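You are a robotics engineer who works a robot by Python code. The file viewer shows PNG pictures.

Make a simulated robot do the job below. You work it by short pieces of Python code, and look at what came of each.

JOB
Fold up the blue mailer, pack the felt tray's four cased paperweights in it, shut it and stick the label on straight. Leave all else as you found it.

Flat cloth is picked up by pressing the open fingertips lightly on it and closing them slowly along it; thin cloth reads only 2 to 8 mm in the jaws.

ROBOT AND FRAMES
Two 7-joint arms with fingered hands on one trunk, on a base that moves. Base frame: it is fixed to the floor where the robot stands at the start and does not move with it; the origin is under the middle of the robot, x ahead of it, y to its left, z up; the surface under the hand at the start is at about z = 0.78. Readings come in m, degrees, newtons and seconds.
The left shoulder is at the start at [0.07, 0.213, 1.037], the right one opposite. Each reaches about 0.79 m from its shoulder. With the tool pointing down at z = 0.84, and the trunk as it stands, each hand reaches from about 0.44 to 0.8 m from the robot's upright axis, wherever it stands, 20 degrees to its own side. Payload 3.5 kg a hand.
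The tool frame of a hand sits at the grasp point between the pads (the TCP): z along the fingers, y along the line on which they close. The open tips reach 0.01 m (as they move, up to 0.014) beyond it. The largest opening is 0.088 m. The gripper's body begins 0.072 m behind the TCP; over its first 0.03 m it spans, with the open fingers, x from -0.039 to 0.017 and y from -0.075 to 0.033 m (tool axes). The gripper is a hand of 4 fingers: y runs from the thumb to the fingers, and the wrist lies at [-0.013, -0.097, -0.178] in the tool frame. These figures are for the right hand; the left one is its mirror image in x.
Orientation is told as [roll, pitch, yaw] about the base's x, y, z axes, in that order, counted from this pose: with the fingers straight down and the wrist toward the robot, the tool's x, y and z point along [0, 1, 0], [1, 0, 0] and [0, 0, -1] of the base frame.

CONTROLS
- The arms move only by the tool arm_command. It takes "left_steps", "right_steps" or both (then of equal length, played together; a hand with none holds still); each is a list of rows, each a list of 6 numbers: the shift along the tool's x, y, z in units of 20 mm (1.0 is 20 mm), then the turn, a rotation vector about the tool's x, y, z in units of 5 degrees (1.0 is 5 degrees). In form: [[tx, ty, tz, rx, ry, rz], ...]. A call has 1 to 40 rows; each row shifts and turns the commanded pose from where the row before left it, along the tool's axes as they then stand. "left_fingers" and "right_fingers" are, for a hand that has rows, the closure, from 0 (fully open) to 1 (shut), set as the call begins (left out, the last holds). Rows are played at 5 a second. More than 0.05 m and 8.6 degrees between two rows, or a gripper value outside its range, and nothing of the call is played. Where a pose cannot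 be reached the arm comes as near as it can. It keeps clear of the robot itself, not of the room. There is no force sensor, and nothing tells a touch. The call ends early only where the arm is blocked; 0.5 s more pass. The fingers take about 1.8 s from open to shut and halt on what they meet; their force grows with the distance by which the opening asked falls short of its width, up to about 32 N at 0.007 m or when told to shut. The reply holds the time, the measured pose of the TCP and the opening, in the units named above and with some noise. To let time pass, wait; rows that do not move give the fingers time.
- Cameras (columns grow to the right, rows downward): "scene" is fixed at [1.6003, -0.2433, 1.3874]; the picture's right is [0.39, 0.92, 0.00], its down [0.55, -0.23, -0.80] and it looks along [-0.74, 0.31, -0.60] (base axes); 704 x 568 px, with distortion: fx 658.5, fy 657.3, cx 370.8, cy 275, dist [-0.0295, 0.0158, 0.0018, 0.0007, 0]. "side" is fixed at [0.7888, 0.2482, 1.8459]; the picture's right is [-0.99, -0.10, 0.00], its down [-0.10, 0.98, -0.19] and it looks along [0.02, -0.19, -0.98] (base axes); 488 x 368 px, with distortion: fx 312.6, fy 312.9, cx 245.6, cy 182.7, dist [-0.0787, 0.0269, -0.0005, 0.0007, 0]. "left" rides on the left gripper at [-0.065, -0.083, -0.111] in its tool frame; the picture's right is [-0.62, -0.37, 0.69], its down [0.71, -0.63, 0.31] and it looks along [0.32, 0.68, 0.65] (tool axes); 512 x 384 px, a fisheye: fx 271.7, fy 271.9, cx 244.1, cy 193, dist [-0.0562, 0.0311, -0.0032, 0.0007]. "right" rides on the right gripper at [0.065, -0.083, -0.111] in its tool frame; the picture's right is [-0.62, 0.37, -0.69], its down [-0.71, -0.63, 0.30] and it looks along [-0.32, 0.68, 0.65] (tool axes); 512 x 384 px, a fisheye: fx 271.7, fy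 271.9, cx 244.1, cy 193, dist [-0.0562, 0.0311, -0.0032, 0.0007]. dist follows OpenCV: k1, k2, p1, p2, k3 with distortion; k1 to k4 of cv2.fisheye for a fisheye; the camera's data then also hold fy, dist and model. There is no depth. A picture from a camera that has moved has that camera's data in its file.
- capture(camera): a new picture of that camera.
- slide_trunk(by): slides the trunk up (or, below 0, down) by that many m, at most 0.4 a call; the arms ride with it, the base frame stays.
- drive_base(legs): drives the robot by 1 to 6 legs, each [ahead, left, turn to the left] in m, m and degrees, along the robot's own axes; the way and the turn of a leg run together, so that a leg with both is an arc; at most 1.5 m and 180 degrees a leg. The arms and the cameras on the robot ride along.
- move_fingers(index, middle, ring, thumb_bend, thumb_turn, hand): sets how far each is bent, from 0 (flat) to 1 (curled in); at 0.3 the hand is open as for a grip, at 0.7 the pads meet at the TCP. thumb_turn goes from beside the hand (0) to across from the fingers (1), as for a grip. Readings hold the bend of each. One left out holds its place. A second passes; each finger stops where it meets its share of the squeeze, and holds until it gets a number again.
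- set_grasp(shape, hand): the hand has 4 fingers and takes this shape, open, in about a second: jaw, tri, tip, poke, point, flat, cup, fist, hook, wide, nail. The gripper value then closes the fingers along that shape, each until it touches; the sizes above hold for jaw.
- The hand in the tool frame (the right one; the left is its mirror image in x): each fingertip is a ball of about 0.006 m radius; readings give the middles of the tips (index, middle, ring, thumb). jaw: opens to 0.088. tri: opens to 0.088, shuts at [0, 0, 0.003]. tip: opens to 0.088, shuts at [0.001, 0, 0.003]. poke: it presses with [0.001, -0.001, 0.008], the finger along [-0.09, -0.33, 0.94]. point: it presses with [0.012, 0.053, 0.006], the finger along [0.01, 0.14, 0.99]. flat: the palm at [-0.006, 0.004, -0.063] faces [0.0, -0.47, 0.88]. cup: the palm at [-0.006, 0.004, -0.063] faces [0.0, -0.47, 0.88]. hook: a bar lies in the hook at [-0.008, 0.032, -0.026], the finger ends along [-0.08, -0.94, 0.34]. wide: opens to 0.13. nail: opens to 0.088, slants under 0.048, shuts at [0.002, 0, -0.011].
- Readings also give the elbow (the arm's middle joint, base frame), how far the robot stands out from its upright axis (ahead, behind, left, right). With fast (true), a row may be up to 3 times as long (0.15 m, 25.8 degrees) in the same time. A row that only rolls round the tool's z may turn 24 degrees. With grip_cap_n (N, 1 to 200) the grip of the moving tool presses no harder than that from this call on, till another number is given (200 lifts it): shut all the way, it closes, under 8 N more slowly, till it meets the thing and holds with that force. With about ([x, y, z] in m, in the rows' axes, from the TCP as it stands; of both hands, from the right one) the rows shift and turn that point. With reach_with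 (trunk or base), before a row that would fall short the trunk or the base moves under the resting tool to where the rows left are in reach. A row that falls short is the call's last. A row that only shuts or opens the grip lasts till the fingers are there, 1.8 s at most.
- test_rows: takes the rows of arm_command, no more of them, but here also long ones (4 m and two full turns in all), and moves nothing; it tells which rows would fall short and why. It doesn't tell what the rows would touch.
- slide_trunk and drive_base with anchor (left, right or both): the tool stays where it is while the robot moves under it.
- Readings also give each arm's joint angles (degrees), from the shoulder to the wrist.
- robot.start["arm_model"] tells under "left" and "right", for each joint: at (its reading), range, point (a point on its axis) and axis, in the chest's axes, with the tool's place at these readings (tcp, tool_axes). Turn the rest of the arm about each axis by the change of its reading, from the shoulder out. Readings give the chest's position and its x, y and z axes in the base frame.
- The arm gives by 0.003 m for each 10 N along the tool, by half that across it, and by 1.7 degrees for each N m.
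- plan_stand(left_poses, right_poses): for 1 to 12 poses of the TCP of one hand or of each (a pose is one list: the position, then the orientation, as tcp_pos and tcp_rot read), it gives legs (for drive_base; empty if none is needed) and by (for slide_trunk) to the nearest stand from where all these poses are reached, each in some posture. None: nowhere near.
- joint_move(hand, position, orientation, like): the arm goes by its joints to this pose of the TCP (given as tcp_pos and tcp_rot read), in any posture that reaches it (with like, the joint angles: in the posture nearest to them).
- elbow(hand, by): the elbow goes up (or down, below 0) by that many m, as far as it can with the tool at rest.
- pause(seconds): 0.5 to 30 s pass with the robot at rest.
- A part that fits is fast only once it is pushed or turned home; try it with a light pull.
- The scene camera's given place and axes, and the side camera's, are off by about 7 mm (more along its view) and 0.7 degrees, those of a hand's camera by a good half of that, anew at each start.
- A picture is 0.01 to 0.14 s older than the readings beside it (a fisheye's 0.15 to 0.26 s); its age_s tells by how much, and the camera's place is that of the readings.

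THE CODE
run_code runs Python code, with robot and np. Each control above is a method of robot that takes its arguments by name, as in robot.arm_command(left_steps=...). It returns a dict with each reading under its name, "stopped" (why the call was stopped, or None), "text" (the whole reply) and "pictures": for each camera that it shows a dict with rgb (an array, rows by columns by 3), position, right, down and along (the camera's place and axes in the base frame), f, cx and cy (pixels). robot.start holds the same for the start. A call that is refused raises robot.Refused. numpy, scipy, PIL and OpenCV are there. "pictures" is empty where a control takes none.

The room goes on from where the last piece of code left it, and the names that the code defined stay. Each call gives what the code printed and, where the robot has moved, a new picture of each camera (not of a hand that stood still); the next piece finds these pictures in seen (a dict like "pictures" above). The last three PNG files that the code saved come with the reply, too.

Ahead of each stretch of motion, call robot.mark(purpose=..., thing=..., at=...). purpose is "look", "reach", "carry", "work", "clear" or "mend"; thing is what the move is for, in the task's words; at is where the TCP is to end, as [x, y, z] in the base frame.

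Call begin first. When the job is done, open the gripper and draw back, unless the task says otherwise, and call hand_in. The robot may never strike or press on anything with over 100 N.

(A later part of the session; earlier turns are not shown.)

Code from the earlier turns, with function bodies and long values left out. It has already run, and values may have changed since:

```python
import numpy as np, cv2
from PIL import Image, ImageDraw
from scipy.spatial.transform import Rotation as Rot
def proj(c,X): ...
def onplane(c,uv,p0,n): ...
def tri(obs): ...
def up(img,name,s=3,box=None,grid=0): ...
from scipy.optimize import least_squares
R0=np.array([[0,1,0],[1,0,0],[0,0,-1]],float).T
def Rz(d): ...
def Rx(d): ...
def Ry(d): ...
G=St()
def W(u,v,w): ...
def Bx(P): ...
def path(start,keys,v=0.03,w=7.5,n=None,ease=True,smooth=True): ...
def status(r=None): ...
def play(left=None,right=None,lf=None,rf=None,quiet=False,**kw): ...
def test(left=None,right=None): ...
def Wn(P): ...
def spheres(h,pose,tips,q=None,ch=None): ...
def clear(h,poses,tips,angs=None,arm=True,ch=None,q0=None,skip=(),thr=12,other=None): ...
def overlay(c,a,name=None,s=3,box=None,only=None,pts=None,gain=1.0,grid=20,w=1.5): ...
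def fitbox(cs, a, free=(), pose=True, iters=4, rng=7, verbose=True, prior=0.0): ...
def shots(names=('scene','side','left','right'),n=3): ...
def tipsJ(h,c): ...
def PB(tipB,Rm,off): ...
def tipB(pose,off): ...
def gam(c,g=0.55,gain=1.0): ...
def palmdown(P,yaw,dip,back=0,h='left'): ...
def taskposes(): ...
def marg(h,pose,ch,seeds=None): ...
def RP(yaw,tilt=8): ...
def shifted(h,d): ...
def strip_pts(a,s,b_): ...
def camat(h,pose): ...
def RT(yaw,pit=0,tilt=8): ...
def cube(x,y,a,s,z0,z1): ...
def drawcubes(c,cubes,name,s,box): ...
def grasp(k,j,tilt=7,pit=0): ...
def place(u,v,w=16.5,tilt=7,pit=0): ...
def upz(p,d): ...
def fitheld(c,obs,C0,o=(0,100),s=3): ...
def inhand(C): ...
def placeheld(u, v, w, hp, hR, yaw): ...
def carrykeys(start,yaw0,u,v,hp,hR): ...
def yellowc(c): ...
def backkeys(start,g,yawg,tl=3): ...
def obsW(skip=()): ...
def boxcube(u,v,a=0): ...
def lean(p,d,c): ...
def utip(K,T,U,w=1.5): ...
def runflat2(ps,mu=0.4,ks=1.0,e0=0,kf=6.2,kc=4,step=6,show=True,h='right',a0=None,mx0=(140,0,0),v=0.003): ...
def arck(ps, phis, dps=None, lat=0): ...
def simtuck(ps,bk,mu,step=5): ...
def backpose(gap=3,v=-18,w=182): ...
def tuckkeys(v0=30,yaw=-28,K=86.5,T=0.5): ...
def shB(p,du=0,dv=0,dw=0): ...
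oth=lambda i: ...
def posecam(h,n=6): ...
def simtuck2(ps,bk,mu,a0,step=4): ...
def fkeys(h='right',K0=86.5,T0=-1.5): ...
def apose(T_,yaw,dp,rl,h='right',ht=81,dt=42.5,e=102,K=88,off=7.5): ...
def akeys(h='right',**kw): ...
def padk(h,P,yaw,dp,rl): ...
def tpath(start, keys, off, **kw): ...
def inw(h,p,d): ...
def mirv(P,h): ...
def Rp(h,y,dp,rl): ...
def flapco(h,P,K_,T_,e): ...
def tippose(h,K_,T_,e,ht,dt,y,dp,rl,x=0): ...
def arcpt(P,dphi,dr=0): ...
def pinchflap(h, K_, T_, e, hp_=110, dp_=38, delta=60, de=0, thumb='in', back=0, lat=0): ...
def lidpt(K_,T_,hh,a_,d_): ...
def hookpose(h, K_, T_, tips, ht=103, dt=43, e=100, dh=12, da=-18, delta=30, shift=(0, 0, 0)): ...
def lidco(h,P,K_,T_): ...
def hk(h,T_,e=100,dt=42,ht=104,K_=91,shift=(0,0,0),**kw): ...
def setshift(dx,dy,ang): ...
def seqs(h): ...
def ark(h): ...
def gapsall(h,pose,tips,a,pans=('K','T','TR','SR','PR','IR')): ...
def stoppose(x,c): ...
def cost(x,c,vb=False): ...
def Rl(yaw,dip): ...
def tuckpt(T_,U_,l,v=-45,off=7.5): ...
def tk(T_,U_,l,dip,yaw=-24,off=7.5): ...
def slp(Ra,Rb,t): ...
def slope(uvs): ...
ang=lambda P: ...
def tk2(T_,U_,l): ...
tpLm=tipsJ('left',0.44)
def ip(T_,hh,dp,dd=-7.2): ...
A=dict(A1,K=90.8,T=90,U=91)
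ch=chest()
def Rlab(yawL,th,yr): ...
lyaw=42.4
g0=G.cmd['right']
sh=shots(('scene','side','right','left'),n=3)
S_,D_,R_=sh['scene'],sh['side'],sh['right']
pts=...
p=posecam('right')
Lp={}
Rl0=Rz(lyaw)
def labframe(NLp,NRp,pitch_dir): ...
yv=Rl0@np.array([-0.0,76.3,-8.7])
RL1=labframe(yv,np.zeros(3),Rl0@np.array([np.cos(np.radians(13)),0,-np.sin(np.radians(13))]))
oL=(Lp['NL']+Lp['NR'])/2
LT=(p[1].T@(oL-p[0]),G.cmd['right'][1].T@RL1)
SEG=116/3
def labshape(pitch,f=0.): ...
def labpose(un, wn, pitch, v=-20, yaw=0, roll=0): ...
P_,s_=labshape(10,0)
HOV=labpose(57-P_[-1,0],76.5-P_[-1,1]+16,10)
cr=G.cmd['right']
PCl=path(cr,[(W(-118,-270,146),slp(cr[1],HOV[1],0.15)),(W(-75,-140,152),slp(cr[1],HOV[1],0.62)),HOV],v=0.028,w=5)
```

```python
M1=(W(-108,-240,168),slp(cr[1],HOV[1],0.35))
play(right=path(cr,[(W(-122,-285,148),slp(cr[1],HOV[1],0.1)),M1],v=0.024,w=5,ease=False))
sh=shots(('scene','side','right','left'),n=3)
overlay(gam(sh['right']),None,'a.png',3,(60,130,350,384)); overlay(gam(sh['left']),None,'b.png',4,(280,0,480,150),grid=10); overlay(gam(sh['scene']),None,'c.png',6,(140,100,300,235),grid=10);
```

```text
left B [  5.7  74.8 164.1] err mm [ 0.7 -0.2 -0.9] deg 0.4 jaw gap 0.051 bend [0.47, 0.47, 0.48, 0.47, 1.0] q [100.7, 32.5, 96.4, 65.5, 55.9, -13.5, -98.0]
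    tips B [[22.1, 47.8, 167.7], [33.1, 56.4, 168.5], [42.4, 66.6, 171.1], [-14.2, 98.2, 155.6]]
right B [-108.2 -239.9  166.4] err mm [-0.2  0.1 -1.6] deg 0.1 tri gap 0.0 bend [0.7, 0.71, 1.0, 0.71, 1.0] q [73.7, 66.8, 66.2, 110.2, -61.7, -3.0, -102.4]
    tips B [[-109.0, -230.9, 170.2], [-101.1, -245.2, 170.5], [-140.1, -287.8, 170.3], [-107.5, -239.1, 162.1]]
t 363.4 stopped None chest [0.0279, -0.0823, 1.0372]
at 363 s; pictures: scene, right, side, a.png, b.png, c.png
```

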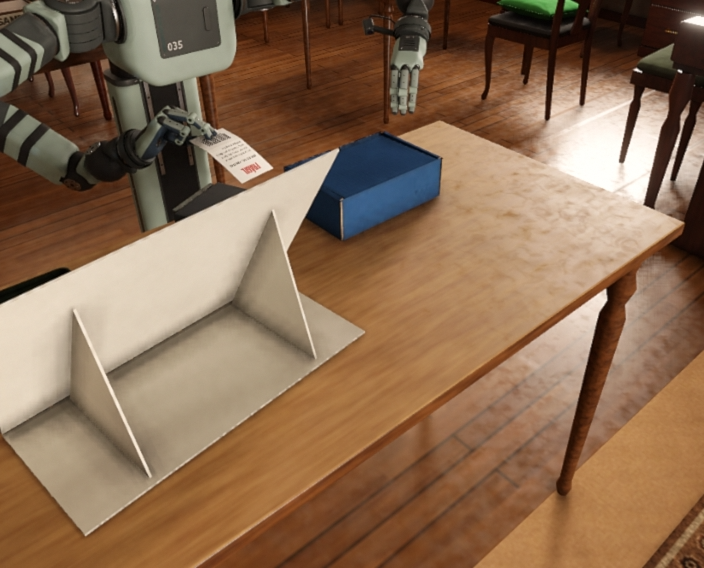

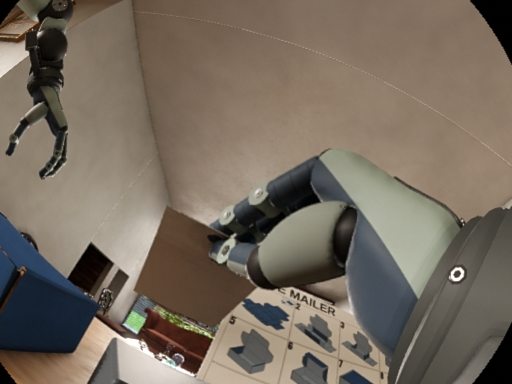

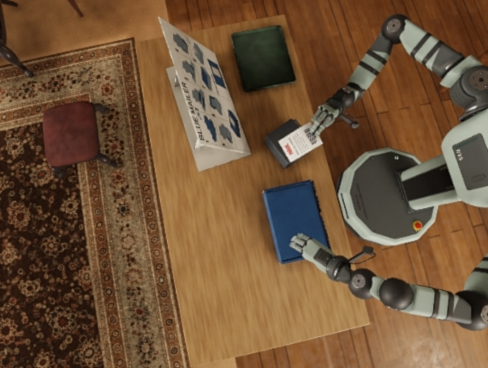

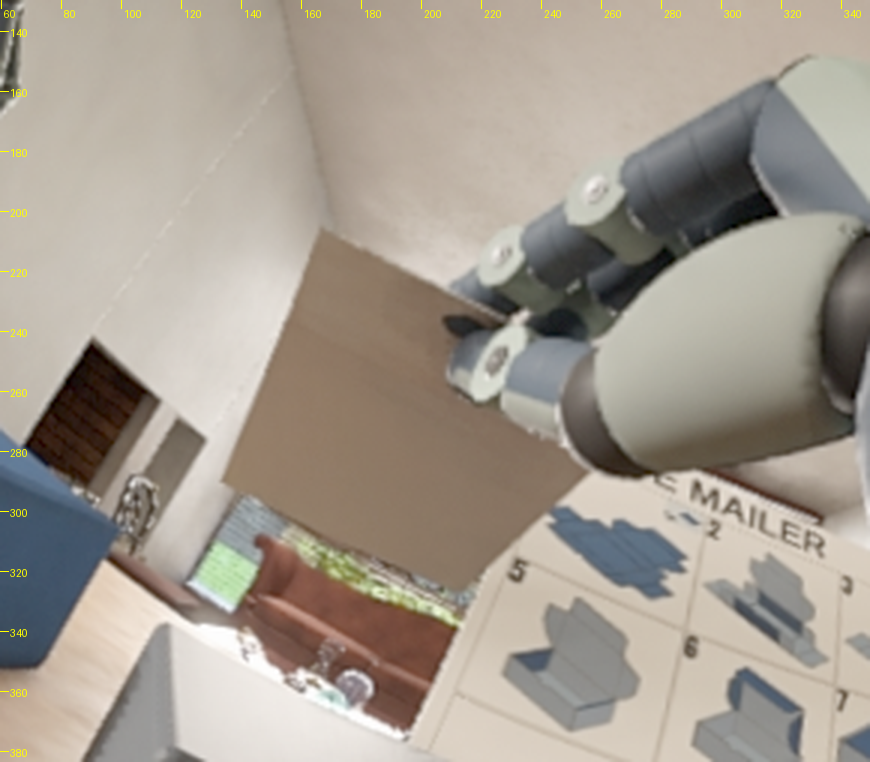

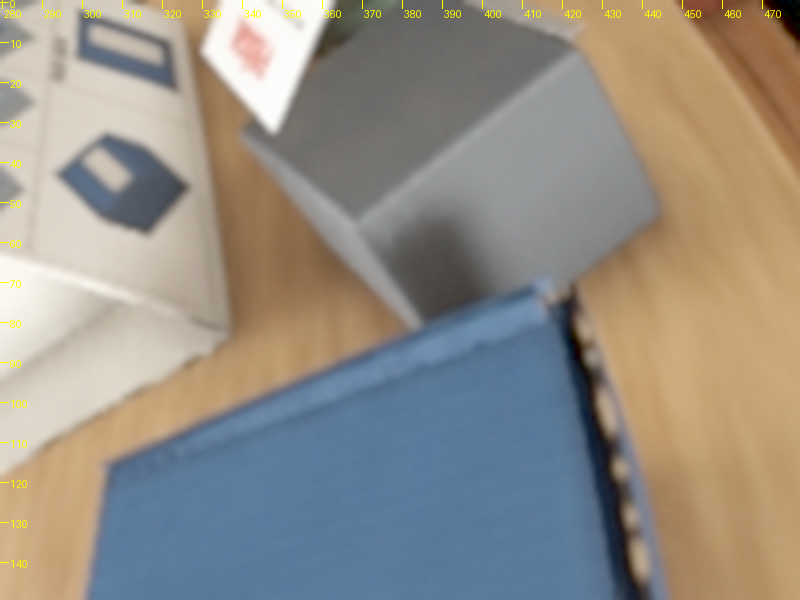

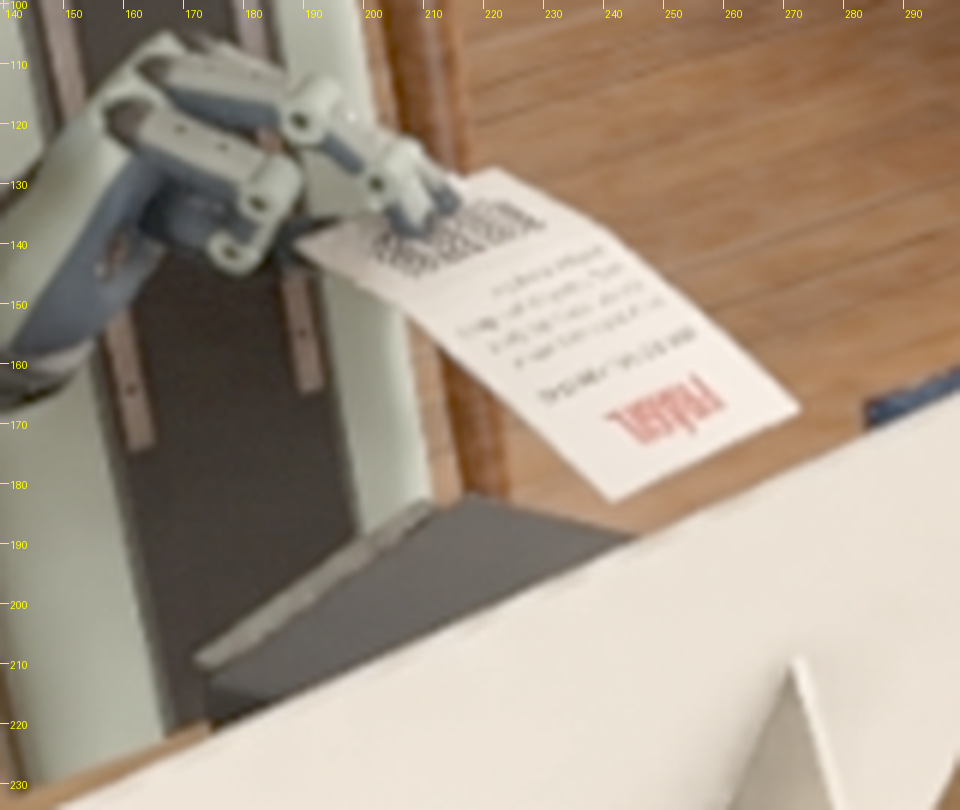

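```python
def labpts(x,Lw=(116,76.5)):
    # x: near edge centre (box mm), yaw,pitch,roll, joint1, joint2
    Rm=Rz(x[3])@Ry(x[4])@Rx(x[5]); sgl=Lw[0]/3; s=np.radians([0,x[6],x[6]+x[7]]); c=np.vstack([[0,0],np.cumsum(np.c_[sgl*np.cos(s),-sgl*np.sin(s)],0)])
    return {n+sd:x[:3]+Rm@np.array([c[i,0],sg_*Lw[1]/2,c[i,1]]) for i,n in enumerate('NKJF') for sd,sg_ in (('L',1),('R',-1))}
def labfit(obs,x0):
    def res(x): P=labpts(x); return np.r_[np.concatenate([proj(sh[c],Wn(P[k]))[0]-uv for c,k,uv in obs]),(x[7]-x[6]/4)*0.1]
    s=least_squares(res,x0,loss='soft_l1'); print(np.round(s.x,1),'res',np.round(res(s.x),1)); return s.x
obs=[('scene','NL',(222.3,127.3)),('scene','NR',(187.8,139.8)),('scene','FL',(273.2,167.6)),('scene','FR',(241.5,183.3)),('scene','KL',(240,137)),('scene','KR',(205.5,149.8)),('right','NL',(166.5,205.3)),('right','FL',(133.5,290)),('right','FR',(212,327)),('left','FL',(347.7,33)),('left','FR',(329.3,12))]
xl=labfit(obs,np.array([-117,-242,168,15,12,-4,18,4.]))
p=posecam('right'); Rm=Rz(G.A)@Rz(xl[3])@Ry(xl[4])@Rx(xl[5])
LTn=(p[1].T@(W(*xl[:3])-p[0]),p[1].T@Rm); print(np.round(LTn[0]*1000,1),np.round(np.degrees(Rot.from_matrix(LT[1].T@LTn[1]).as_rotvec()),1))
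print({k:np.round(v,1).tolist() for k,v in labpts(xl).items()})
```

```text
[-116.5 -240.5  166.4   15.1    8.6   -6.1   19.1    4.4] res [-0.5  1.4  0.5  1.  -0.4  1.5 -0.   0.5 -0.2  0.1  1.4  0.   0.1 -0.7
  0.2 -0.6  2.3 -1.2  0.1  0.6  0.8  0.8 -0. ]
[ 3.8 -1.4 -8.5] [-1.9 -3.1  1. ]
{'NL': [-127.0, -203.9, 162.3], 'NR': [-106.1, -277.0, 170.4], 'KL': [-90.1, -194.0, 156.5], 'KR': [-69.1, -267.1, 164.6], 'JL': [-56.7, -186.4, 138.7], 'JR': [-35.7, -259.5, 146.7], 'FL': [-24.6, -179.4, 118.2], 'FR': [-3.7, -252.6, 126.3]}
at 363 s; pictures: none, as the robot has not moved
```

```python
LT=LTn
P_,s_=labshape(10,0); HOV=labpose(57-P_[-1,0],76.5-P_[-1,1]+19,10)
cr=G.cmd['right']
PCl=path(cr,[(W(-72,-125,160),slp(cr[1],HOV[1],0.58)),HOV],v=0.028,w=5)
Q=clear('right',PCl,tipsJ('right',1),A,thr=20,other=spheres('left',G.cmd['left'],tpLm,G.last['left_joint angles']))
play(right=PCl)
sh=shots(n=4)
def drawlab(c,x,name,s,box,a=None):
    im=overlay(gam(c,0.8),a,None,s,box,only=('T','PL','PR','F'),grid=10); d=ImageDraw.Draw(im); P=labpts(x)
    q=[tuple(z) for z in (proj(c,Wn(np.array([P[k] for k in ('NL','KL','JL','FL','FR','JR','KR','NR','NL')])))-box[:2]+.5)*s]; d.line(q,fill=(0,255,0)); im.save(name)
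p=posecam('right'); xl=np.r_[Bx(p[0]+p[1]@LT[0]),Rot.from_matrix(Rz(-G.A)@p[1]@LT[1]).as_euler('ZYX',degrees=True),19,4.4]; print(np.round(xl,1))
drawlab(sh['left'],xl,'a.png',4,(250,50,490,260),A); drawlab(sh['side'],xl,'b.png',9,(255,172,345,272),A); drawlab(sh['scene'],xl,'c.png',5,(270,80,460,220),A)
```

```text
right clear: free
   q end [  53.   16.   91.   88.  -68.   21. -135.] min margin [98. 39. 56. 33. 16. 94. 37.]
left B [  4.4  75.8 166.5] err mm [-0.6  0.8  1.5] deg 0.4 jaw gap 0.051 bend [0.47, 0.47, 0.48, 0.47, 1.0] q [100.8, 32.6, 96.5, 65.6, 56.0, -13.5, -98.0]
    tips B [[20.9, 48.8, 170.1], [31.9, 57.4, 170.9], [41.2, 67.6, 173.5], [-15.5, 99.1, 158.0]]
right B [-38.5 -18.7 138.2] err mm [ 0.  2. -2.] deg 0.1 tri gap 0.0 bend [0.7, 0.7, 1.0, 0.71, 1.0] q [58.7, 16.2, 81.9, 87.5, -74.1, 25.4, -132.1]
    tips B [[-38.7, -9.3, 141.0], [-31.9, -25.6, 140.9], [-83.1, -57.2, 140.2], [-37.9, -17.7, 132.7]]
t 366.0 stopped None chest [0.0285, -0.0811, 1.037]
[-4.610e+01 -1.720e+01  1.396e+02 -1.000e-01  1.010e+01  1.000e-01
  1.900e+01  4.400e+00]
at 366 s; pictures: scene, right, side, a.png, b.png, c.png
```

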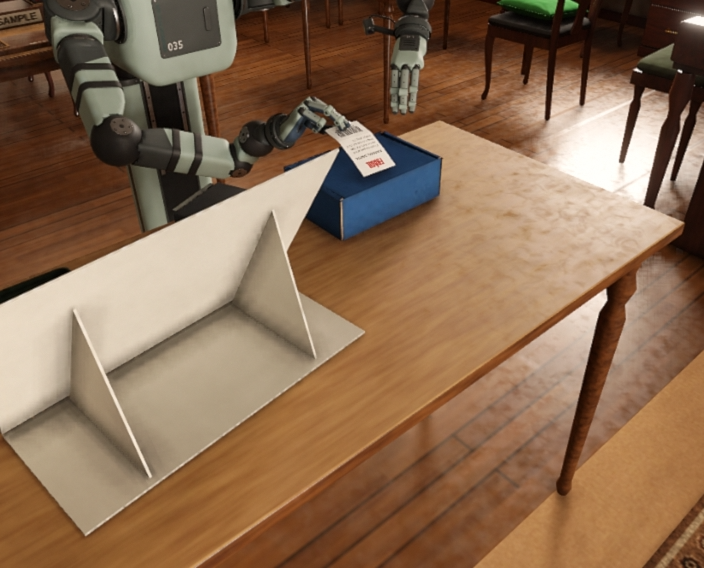

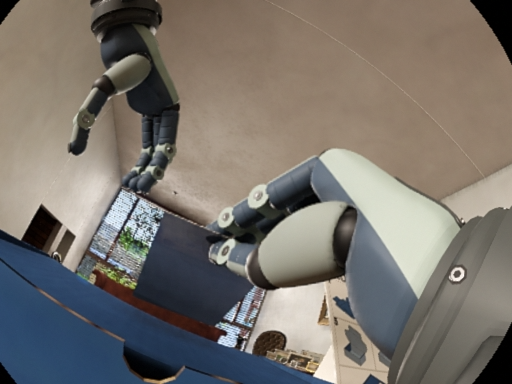

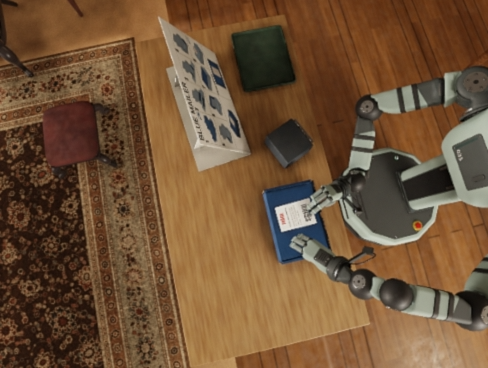

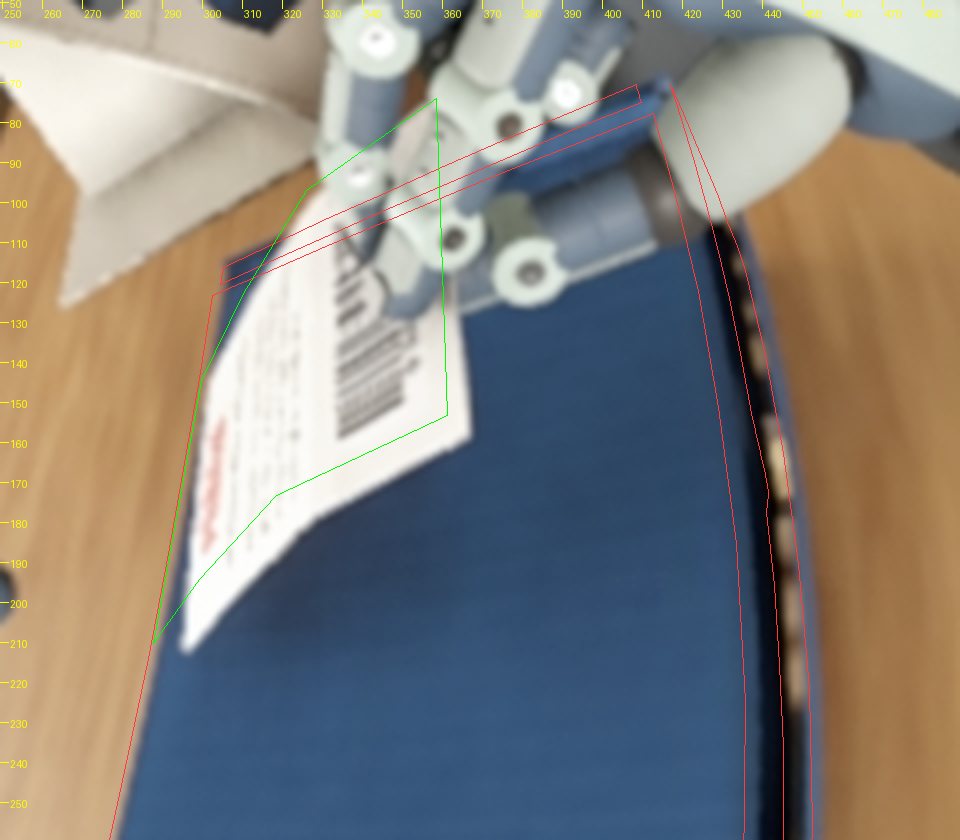

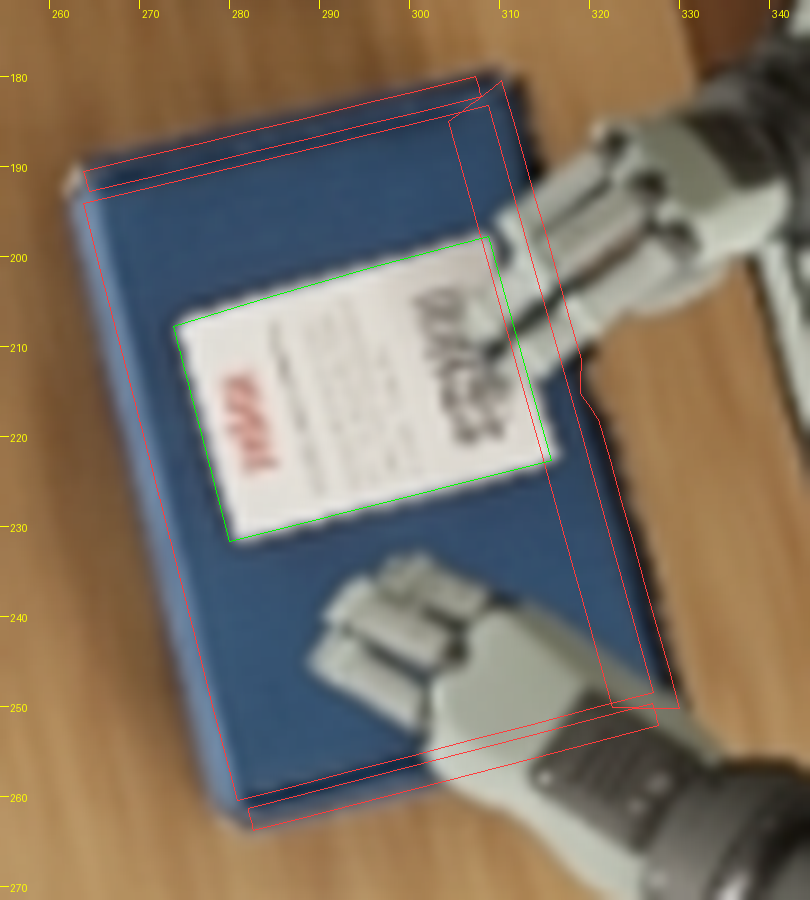

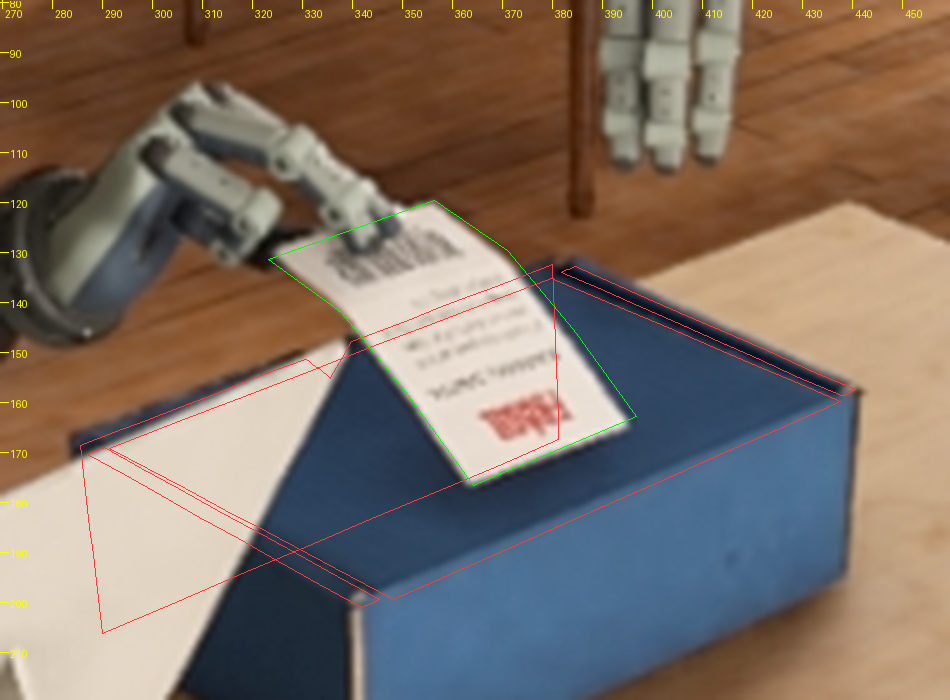

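```python
C0,A0=G.C.copy(),G.A
for names in [('scene','side'),('left',),('scene','side','left')]:
    G.C,G.A=C0.copy(),A0
    A1=fitbox([sh[k] for k in names],dict(A,K=90,T=91.5),free=('F','K') if len(names)>1 else ('F',),rng=4,iters=4)
obs=[('left','NL',(367.5,158.3)),('left','KL',(326.5,180)),('left','FL',(295,213)),('left','FR',(300.5,146)),('left','NR',(358,75)),('scene','NL',(356.3,119.8)),('scene','NR',(323.7,131.3)),('scene','FL',(395.6,164.8)),('scene','FR',(363.5,177)),('scene','KL',(370,130.5)),('side','FL',(280.5,231.9)),('side','FR',(274,206.7)),('side','NL',(316.8,222.4)),('side','NR',(309.2,197.3))]
xl=labfit(obs,xl); print({k:np.round(v,1).tolist() for k,v in labpts(xl).items()})
labfit([o for o in obs if o[0]!='left'],xl)
drawlab(sh['left'],xl,'a.png',3,(250,50,490,360),A1); drawlab(sh['right'],xl,'b.png',3,(0,170,330,384),A1)
```

```text
fit: shift from start [-116.5  -20.2] ang 18.79 {'F': 85.8, 'K': 90.4} n 369 med 0.31 {'F': 29, 'K': 93}
fit: shift from start [-118.8  -17.3] ang 18.54 {'F': 176.2} n 112 med 0.29 {'F': 29}
fit: shift from start [-117.4  -19.2] ang 18.77 {'F': 86.6, 'K': 92.6} n 465 med 0.51 {'F': 58, 'K': 103}
[-45.2 -15.9 138.2   1.4  13.1  -3.9  16.1   5.1] res [ 0.2 -0.1 -0.1 -0.9 -0.6  0.5  0.7 -0.2  0.3 -0.8 -0.   1.2  0.2 -0.9
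  0.3  0.5  0.7 -0.1  0.7  1.4  0.3 -0.1  0.2  1.3 -0.5  0.7 -0.   1.
  0.1]
{'NL': [-46.8, 22.3, 135.6], 'NR': [-43.7, -54.0, 140.7], 'KL': [-9.1, 23.2, 126.9], 'KR': [-6.0, -53.1, 132.0], 'JL': [24.7, 23.3, 108.1], 'JR': [27.7, -53.0, 113.2], 'FL': [56.6, 23.1, 86.3], 'FR': [59.7, -53.1, 91.4]}
[-44.8 -17.6 139.2   1.1  11.9  -1.8  18.2   4.3] res [-0.4  0.3 -0.7 -0.5  0.1 -0.4 -0.1  0.2  0.4  0.2  0.1 -0.4  0.2  0.9
 -0.7  0.2 -0.2  0.4 -0. ]
at 366 s; pictures: a.png, b.png
```

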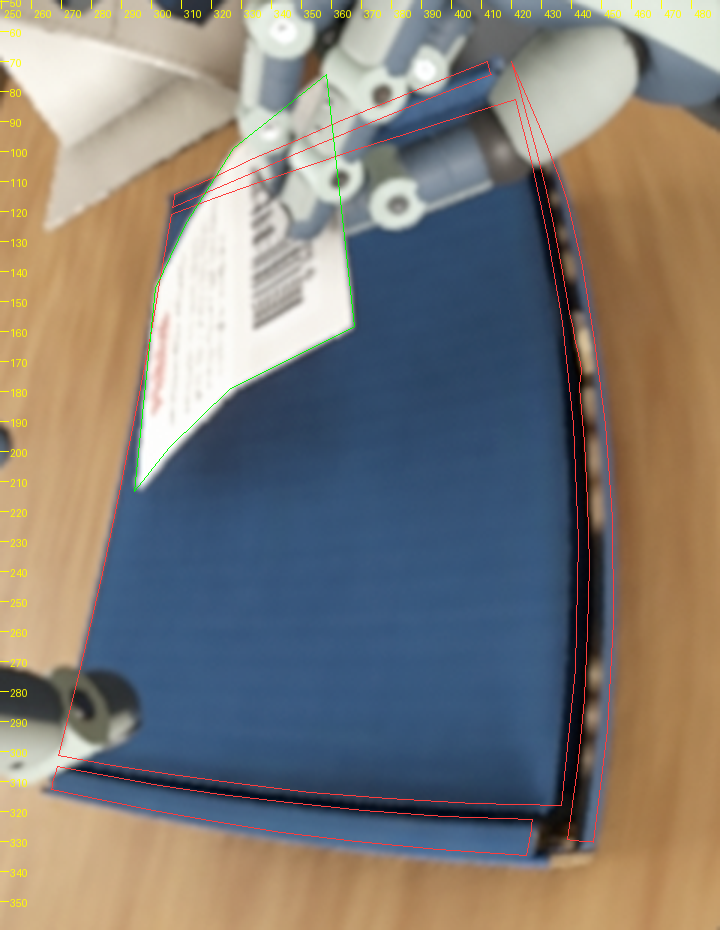

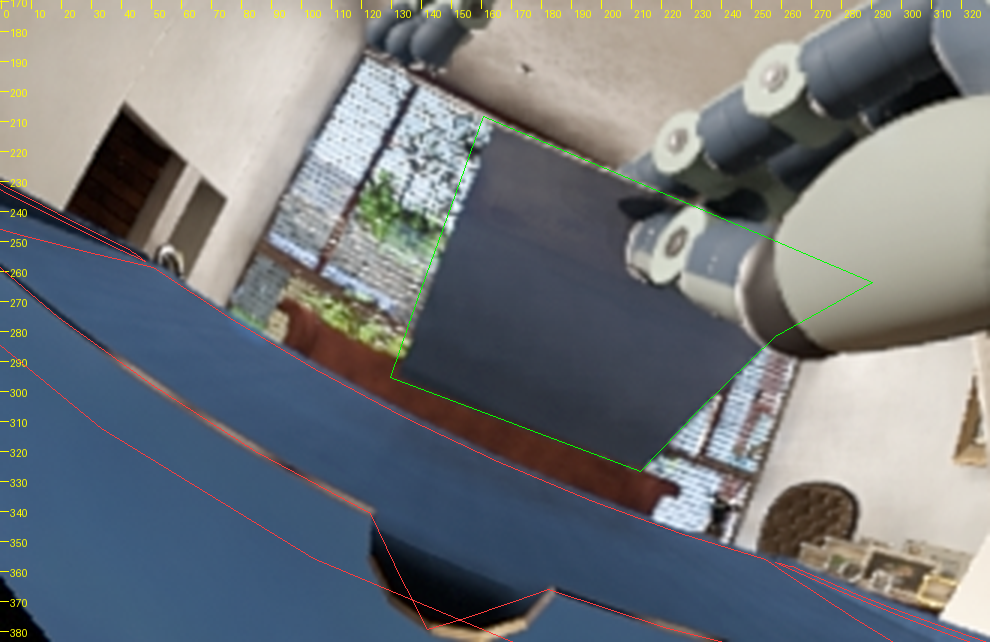

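```python
setshift(-116.9,-19.7,18.8); A=dict(A,K=90.5,T=91,F=86)
xl=labfit([o for o in obs if o[0]!='left'],xl)
p=posecam('right'); Rm=Rz(G.A)@Rz(xl[3])@Ry(xl[4])@Rx(xl[5])
cr=G.cmd['right']; LT=(cr[1].T@(W(*xl[:3])-cr[0]),cr[1].T@Rm)   # relative to the commanded pose, so the arm's offset is included
kLab=[]
for pit,f,dz in [(11.5,0,6),(11.5,0,0.5),(13,0.3,0),(16,0.7,0),(19,1.1,0),(22,1.42,0)]:
    P_,s_=labshape(pit,f); kLab.append(labpose(57-P_[-1,0],77.3-P_[-1,1]+dz,pit)); print(pit,np.round(s_),np.round(Bx(kLab[-1][0]),1))
PLay=path(cr,kLab,v=0.006,w=2.5); print(len(PLay))
Q=clear('right',PLay,tipsJ('right',1),A,thr=14)
CP=0.5; tpP=tipsJ('left',CP)
RPn=Rz(G.A)@Ry(-22)@Rz(-86)@R0
def press(u,w,v=-20): return PB((u,v,w),RPn,(tpP[0]+tpP[3])/2)
print(np.round([tipB(press(38,83),t) for t in tpP],1),[round(marg('left',press(u,83),ch)[0]) for u in (38,0,-40)])
PLh=path(G.cmd['left'],[(W(30,20,152),slp(G.cmd['left'][1],RPn,0.7)),press(39,115)],v=0.02,w=5,n=len(PLay))
Q2=clear('left',PLh+[press(38,83)],tpP,A,other=lambda i:spheres('right',PLay[min(i,len(PLay)-1)],tipsJ('right',1),Q[min(i,len(Q)-1)]))
print([np.round(Bx(q[0])).tolist() for q in PLh]); test(left=PLh+[press(38,81)],right=PLay)
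```

```text
[-45.4 -17.1 139.2   1.1  11.9  -1.8  18.2   4.3] res [-0.4  0.3 -0.7 -0.5  0.1 -0.4 -0.1  0.2  0.4  0.2  0.1 -0.4  0.2  0.9
 -0.7  0.2 -0.2  0.4 -0. ]
11.5 [12. 30. 34.] [-38.  -23.8 132.6]
11.5 [12. 30. 34.] [-38.  -23.8 127.1]
13 [13. 26. 27.] [-41.3 -23.8 121.2]
16 [16. 21. 20.] [-44.  -23.8 115.3]
19 [19. 17. 12.] [-45.7 -23.8 109. ]
22 [22. 14.  6.] [-46.1 -23.8 104.9]
8
right clear: F/thb 9@7, F/th 10@7, U/th 14@7, T/th 14@7
   q end [  49.   17.   93.   93.  -67.   29. -137.] min margin [115.  38.  54.  51.  11.  86.  35.]
[[ 37.6 -48.1  82.6]
 [ 50.8 -47.6  87.3]
 [ 62.6 -46.7  95.4]
 [ 38.4   8.1  83.4]] [28, 34, 40]
left clear: T/idxT -0@8, T/thT 0@8, T/midT 4@8, T/idx 6@8, T/th 8@8, T/mid 11@8, T/ringT 12@8
   q end [ 104.    7.   57.   45.   24.  -38. -114.] min margin [61. 29. 57. 40. 31. 74. 57.]
[[10.0, 69.0, 165.0], [15.0, 60.0, 163.0], [19.0, 49.0, 161.0], [24.0, 36.0, 157.0], [30.0, 21.0, 152.0], [35.0, 5.0, 142.0], [38.0, -11.0, 127.0], [41.0, -20.0, 118.0]]
every row is in reach
left fingertips at the last pose, as now bent (base frame): [[0.678, 0.124, 0.861], [0.691, 0.128, 0.866], [0.701, 0.134, 0.874], [0.658, 0.184, 0.862]]
right fingertips at the last pose, as now bent (base frame): [[0.588, 0.134, 0.887], [0.599, 0.12, 0.886], [0.561, 0.075, 0.894], [0.589, 0.127, 0.879]]
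at 366 s; pictures: scene, side
```

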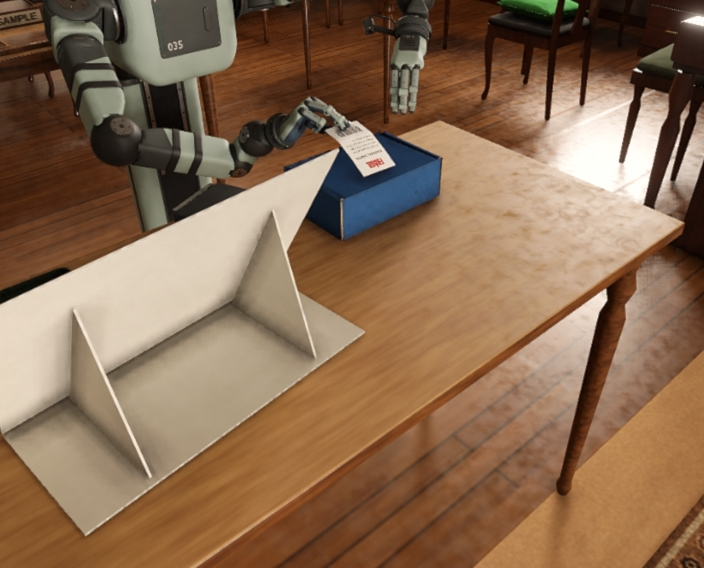

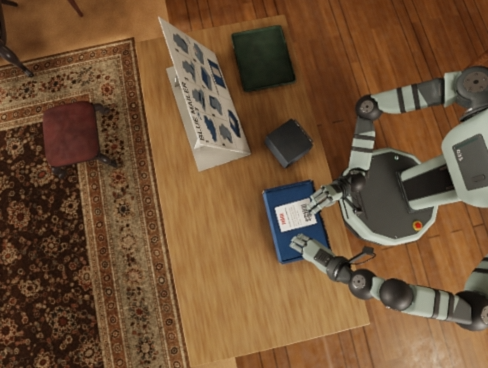

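```python
import subprocess
print(subprocess.run("cd /workdir/runs/start0; ls; grep -h -A14 -E '^def (play|shots|mark|status|clear|tipsJ|PB|path|test|Bx|W|tipB|gam|overlay|up|posecam)\\(' lib*.py | cut -c1-260",shell=True,capture_output=True,text=True).stdout[-14000:])
```

```text
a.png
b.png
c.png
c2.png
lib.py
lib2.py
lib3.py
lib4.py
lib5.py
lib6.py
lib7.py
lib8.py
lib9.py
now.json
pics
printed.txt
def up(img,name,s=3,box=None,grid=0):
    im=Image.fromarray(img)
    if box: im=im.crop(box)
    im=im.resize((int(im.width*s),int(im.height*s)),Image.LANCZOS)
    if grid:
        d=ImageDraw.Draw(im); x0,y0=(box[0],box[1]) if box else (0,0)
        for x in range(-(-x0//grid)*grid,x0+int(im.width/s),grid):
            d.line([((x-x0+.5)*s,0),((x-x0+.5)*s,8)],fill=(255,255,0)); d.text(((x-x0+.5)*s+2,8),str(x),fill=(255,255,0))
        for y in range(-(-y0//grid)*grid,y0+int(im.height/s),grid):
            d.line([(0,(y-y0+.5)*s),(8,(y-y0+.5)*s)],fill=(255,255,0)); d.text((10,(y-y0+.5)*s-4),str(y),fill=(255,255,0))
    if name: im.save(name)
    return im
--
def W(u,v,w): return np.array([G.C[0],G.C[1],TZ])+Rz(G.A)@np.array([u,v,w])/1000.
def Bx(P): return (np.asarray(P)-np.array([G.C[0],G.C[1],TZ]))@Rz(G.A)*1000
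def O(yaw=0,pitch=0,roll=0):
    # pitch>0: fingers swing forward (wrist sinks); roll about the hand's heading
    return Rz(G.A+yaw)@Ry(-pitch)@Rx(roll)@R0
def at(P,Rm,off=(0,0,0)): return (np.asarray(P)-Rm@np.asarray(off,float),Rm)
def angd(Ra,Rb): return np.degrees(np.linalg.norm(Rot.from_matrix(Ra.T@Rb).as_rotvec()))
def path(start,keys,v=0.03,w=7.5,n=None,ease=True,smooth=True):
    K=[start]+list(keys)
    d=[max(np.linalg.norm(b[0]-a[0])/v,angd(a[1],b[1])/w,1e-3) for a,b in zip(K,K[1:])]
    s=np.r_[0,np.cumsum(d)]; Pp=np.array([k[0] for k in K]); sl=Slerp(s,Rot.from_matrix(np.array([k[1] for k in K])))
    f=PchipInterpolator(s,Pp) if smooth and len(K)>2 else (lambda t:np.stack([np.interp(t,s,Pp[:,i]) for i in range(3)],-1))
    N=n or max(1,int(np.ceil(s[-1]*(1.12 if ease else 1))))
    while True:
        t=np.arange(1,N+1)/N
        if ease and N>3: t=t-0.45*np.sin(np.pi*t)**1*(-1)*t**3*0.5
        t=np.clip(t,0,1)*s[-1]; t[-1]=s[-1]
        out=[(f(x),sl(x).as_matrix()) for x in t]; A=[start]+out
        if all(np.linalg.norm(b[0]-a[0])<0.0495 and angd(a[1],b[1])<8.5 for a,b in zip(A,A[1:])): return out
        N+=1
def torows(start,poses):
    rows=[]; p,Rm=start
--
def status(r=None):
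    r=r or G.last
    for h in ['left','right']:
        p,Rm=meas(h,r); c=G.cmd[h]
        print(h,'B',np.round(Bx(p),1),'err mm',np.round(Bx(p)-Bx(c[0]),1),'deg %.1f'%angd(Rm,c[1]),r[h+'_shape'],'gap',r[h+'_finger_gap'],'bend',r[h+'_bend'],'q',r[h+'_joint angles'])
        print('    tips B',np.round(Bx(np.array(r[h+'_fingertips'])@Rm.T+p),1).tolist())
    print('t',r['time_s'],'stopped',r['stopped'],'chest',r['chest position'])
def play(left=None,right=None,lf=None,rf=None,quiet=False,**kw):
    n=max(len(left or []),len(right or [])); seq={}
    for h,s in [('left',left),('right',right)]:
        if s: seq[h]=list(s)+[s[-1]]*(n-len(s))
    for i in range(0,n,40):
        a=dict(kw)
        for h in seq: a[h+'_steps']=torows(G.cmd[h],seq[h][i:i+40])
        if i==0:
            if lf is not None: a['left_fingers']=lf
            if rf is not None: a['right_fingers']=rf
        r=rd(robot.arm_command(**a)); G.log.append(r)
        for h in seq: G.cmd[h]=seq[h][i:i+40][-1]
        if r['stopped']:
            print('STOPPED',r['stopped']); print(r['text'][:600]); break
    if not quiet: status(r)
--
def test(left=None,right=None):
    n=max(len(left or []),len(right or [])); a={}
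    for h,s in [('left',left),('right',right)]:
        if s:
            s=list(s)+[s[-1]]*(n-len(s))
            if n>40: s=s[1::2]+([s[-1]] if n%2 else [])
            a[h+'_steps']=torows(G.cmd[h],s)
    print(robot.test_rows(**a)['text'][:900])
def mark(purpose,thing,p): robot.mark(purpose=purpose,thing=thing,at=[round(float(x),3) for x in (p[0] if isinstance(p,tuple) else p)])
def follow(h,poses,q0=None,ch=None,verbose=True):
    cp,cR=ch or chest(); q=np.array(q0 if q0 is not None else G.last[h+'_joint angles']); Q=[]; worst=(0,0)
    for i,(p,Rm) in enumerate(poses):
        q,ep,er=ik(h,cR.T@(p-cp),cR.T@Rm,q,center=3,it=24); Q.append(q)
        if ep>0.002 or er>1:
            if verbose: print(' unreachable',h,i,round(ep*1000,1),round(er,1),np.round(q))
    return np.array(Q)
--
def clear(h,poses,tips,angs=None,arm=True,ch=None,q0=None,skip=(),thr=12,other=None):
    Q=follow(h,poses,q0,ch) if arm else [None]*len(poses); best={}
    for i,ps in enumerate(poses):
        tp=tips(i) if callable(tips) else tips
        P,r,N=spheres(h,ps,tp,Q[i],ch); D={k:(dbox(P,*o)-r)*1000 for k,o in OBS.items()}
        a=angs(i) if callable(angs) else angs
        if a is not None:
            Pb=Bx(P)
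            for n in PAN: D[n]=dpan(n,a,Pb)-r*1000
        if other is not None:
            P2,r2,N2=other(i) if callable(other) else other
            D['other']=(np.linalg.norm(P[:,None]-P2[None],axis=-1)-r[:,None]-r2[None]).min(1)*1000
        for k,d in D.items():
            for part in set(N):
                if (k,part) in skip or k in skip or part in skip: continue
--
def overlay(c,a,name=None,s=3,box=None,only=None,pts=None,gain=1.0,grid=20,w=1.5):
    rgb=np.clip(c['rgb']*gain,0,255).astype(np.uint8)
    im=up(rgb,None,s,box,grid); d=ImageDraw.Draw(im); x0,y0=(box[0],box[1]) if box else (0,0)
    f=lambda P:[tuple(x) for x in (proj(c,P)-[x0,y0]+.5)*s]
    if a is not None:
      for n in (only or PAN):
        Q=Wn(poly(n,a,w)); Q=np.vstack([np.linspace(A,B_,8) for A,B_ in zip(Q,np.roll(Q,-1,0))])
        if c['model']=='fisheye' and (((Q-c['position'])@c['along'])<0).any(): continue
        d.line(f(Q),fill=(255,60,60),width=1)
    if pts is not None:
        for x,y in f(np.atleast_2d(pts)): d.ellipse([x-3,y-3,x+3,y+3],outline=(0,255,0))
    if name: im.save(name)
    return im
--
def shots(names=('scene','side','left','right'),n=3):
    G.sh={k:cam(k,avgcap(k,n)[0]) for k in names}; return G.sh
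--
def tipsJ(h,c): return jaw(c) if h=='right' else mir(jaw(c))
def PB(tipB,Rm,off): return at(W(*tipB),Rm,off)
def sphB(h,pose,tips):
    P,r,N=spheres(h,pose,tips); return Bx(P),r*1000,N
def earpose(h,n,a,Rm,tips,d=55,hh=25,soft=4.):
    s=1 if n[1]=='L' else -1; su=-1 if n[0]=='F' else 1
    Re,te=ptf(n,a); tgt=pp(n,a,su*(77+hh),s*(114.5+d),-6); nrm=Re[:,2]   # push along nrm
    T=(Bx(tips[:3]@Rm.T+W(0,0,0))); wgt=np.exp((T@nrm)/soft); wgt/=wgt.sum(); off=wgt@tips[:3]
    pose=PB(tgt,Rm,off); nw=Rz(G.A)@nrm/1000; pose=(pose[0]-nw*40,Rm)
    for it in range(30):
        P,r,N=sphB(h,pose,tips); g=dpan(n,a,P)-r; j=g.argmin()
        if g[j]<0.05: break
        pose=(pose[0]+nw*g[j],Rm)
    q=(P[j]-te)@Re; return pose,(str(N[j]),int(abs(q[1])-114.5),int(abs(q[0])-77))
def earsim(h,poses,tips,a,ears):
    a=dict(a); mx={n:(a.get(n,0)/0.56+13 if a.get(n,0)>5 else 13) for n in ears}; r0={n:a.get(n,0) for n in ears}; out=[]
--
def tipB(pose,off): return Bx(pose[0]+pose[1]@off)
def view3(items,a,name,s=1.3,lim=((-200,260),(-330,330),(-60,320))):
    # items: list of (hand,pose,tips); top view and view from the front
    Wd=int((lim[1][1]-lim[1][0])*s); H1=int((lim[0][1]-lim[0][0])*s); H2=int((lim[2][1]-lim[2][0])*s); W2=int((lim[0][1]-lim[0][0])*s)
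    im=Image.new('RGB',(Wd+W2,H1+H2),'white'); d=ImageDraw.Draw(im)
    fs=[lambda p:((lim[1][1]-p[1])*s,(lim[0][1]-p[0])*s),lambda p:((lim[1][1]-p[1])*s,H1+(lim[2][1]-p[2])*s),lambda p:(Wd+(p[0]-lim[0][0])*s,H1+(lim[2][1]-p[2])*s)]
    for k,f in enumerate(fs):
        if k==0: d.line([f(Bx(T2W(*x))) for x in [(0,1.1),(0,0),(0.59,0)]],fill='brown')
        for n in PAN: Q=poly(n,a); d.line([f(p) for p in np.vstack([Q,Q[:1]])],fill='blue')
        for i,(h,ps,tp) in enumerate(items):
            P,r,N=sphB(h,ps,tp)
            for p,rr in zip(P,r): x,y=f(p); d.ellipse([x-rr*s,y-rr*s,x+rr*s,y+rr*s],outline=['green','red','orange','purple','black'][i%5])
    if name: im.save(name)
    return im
at 366 s; pictures: none, as the robot has not moved
```

```python
sh=shots(); status()
for p in PLay: print('R',np.round(Bx(p[0]),1))
for p in PLh: print('L',np.round(Bx(p[0]),1))
up(gam(sh['scene'],0.8)['rgb'],'a.png',2)
up(gam(sh['right'],0.8)['rgb'],'b.png',2)
up(gam(sh['left'],0.8)['rgb'],'c.png',2)
print(A,LT,SEG)
```

```text
left B [  4.7  76.7 166.5] err mm [-0.6  0.8  1.5] deg 0.4 jaw gap 0.051 bend [0.47, 0.47, 0.48, 0.47, 1.0] q [100.8, 32.6, 96.5, 65.6, 56.0, -13.5, -98.0]
    tips B [[21.6, 50.0, 170.1], [32.5, 58.7, 170.9], [41.6, 69.1, 173.5], [-15.6, 99.7, 158.0]]
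right B [-36.7 -18.6 138.2] err mm [ 0.  2. -2.] deg 0.1 tri gap 0.0 bend [0.7, 0.7, 1.0, 0.71, 1.0] q [58.7, 16.2, 81.9, 87.5, -74.1, 25.4, -132.1]
    tips B [[-37.1, -9.1, 141.0], [-30.0, -25.3, 140.9], [-80.7, -57.7, 140.2], [-36.1, -17.5, 132.7]]
t 366.0 stopped None chest [0.0285, -0.0811, 1.037]
R [-37.8 -23.2 135.4]
R [-38.  -23.8 130.2]
R [-38.7 -23.8 124.8]
R [-42.  -23.8 119.7]
R [-44.2 -23.8 114.6]
R [-45.7 -23.8 109.4]
R [-46.1 -23.8 106.3]
R [-46.1 -23.8 104.9]
L [  9.9  68.8 164.5]
L [ 14.5  59.8 163.1]
L [ 19.3  48.8 160.6]
L [ 24.4  35.7 157.1]
L [ 29.6  21.1 152.4]
L [ 34.5   4.8 142. ]
L [ 38.3 -10.8 127.3]
L [ 40.5 -20.3 118. ]
{'F': 86, 'FL': 90, 'FR': 90, 'K': 90.5, 'T': 91, 'KL': 90, 'KR': 90, 'U': 91, 'SL': 90, 'PL': 90, 'IL': 90, 'SR': 90, 'PR': 90, 'IR': 90, 'TL': 90.3, 'TR': 90.3} (array([ 0.00584219, -0.00351415, -0.00649634]), array([[-0.34464173,  0.92183087,  0.17734127],
       [ 0.03817448, -0.17499622,  0.98382876],
       [ 0.93795777,  0.34583836,  0.02512059]])) 38.666666666666664
at 366 s; pictures: a.png, b.png, c.png
```

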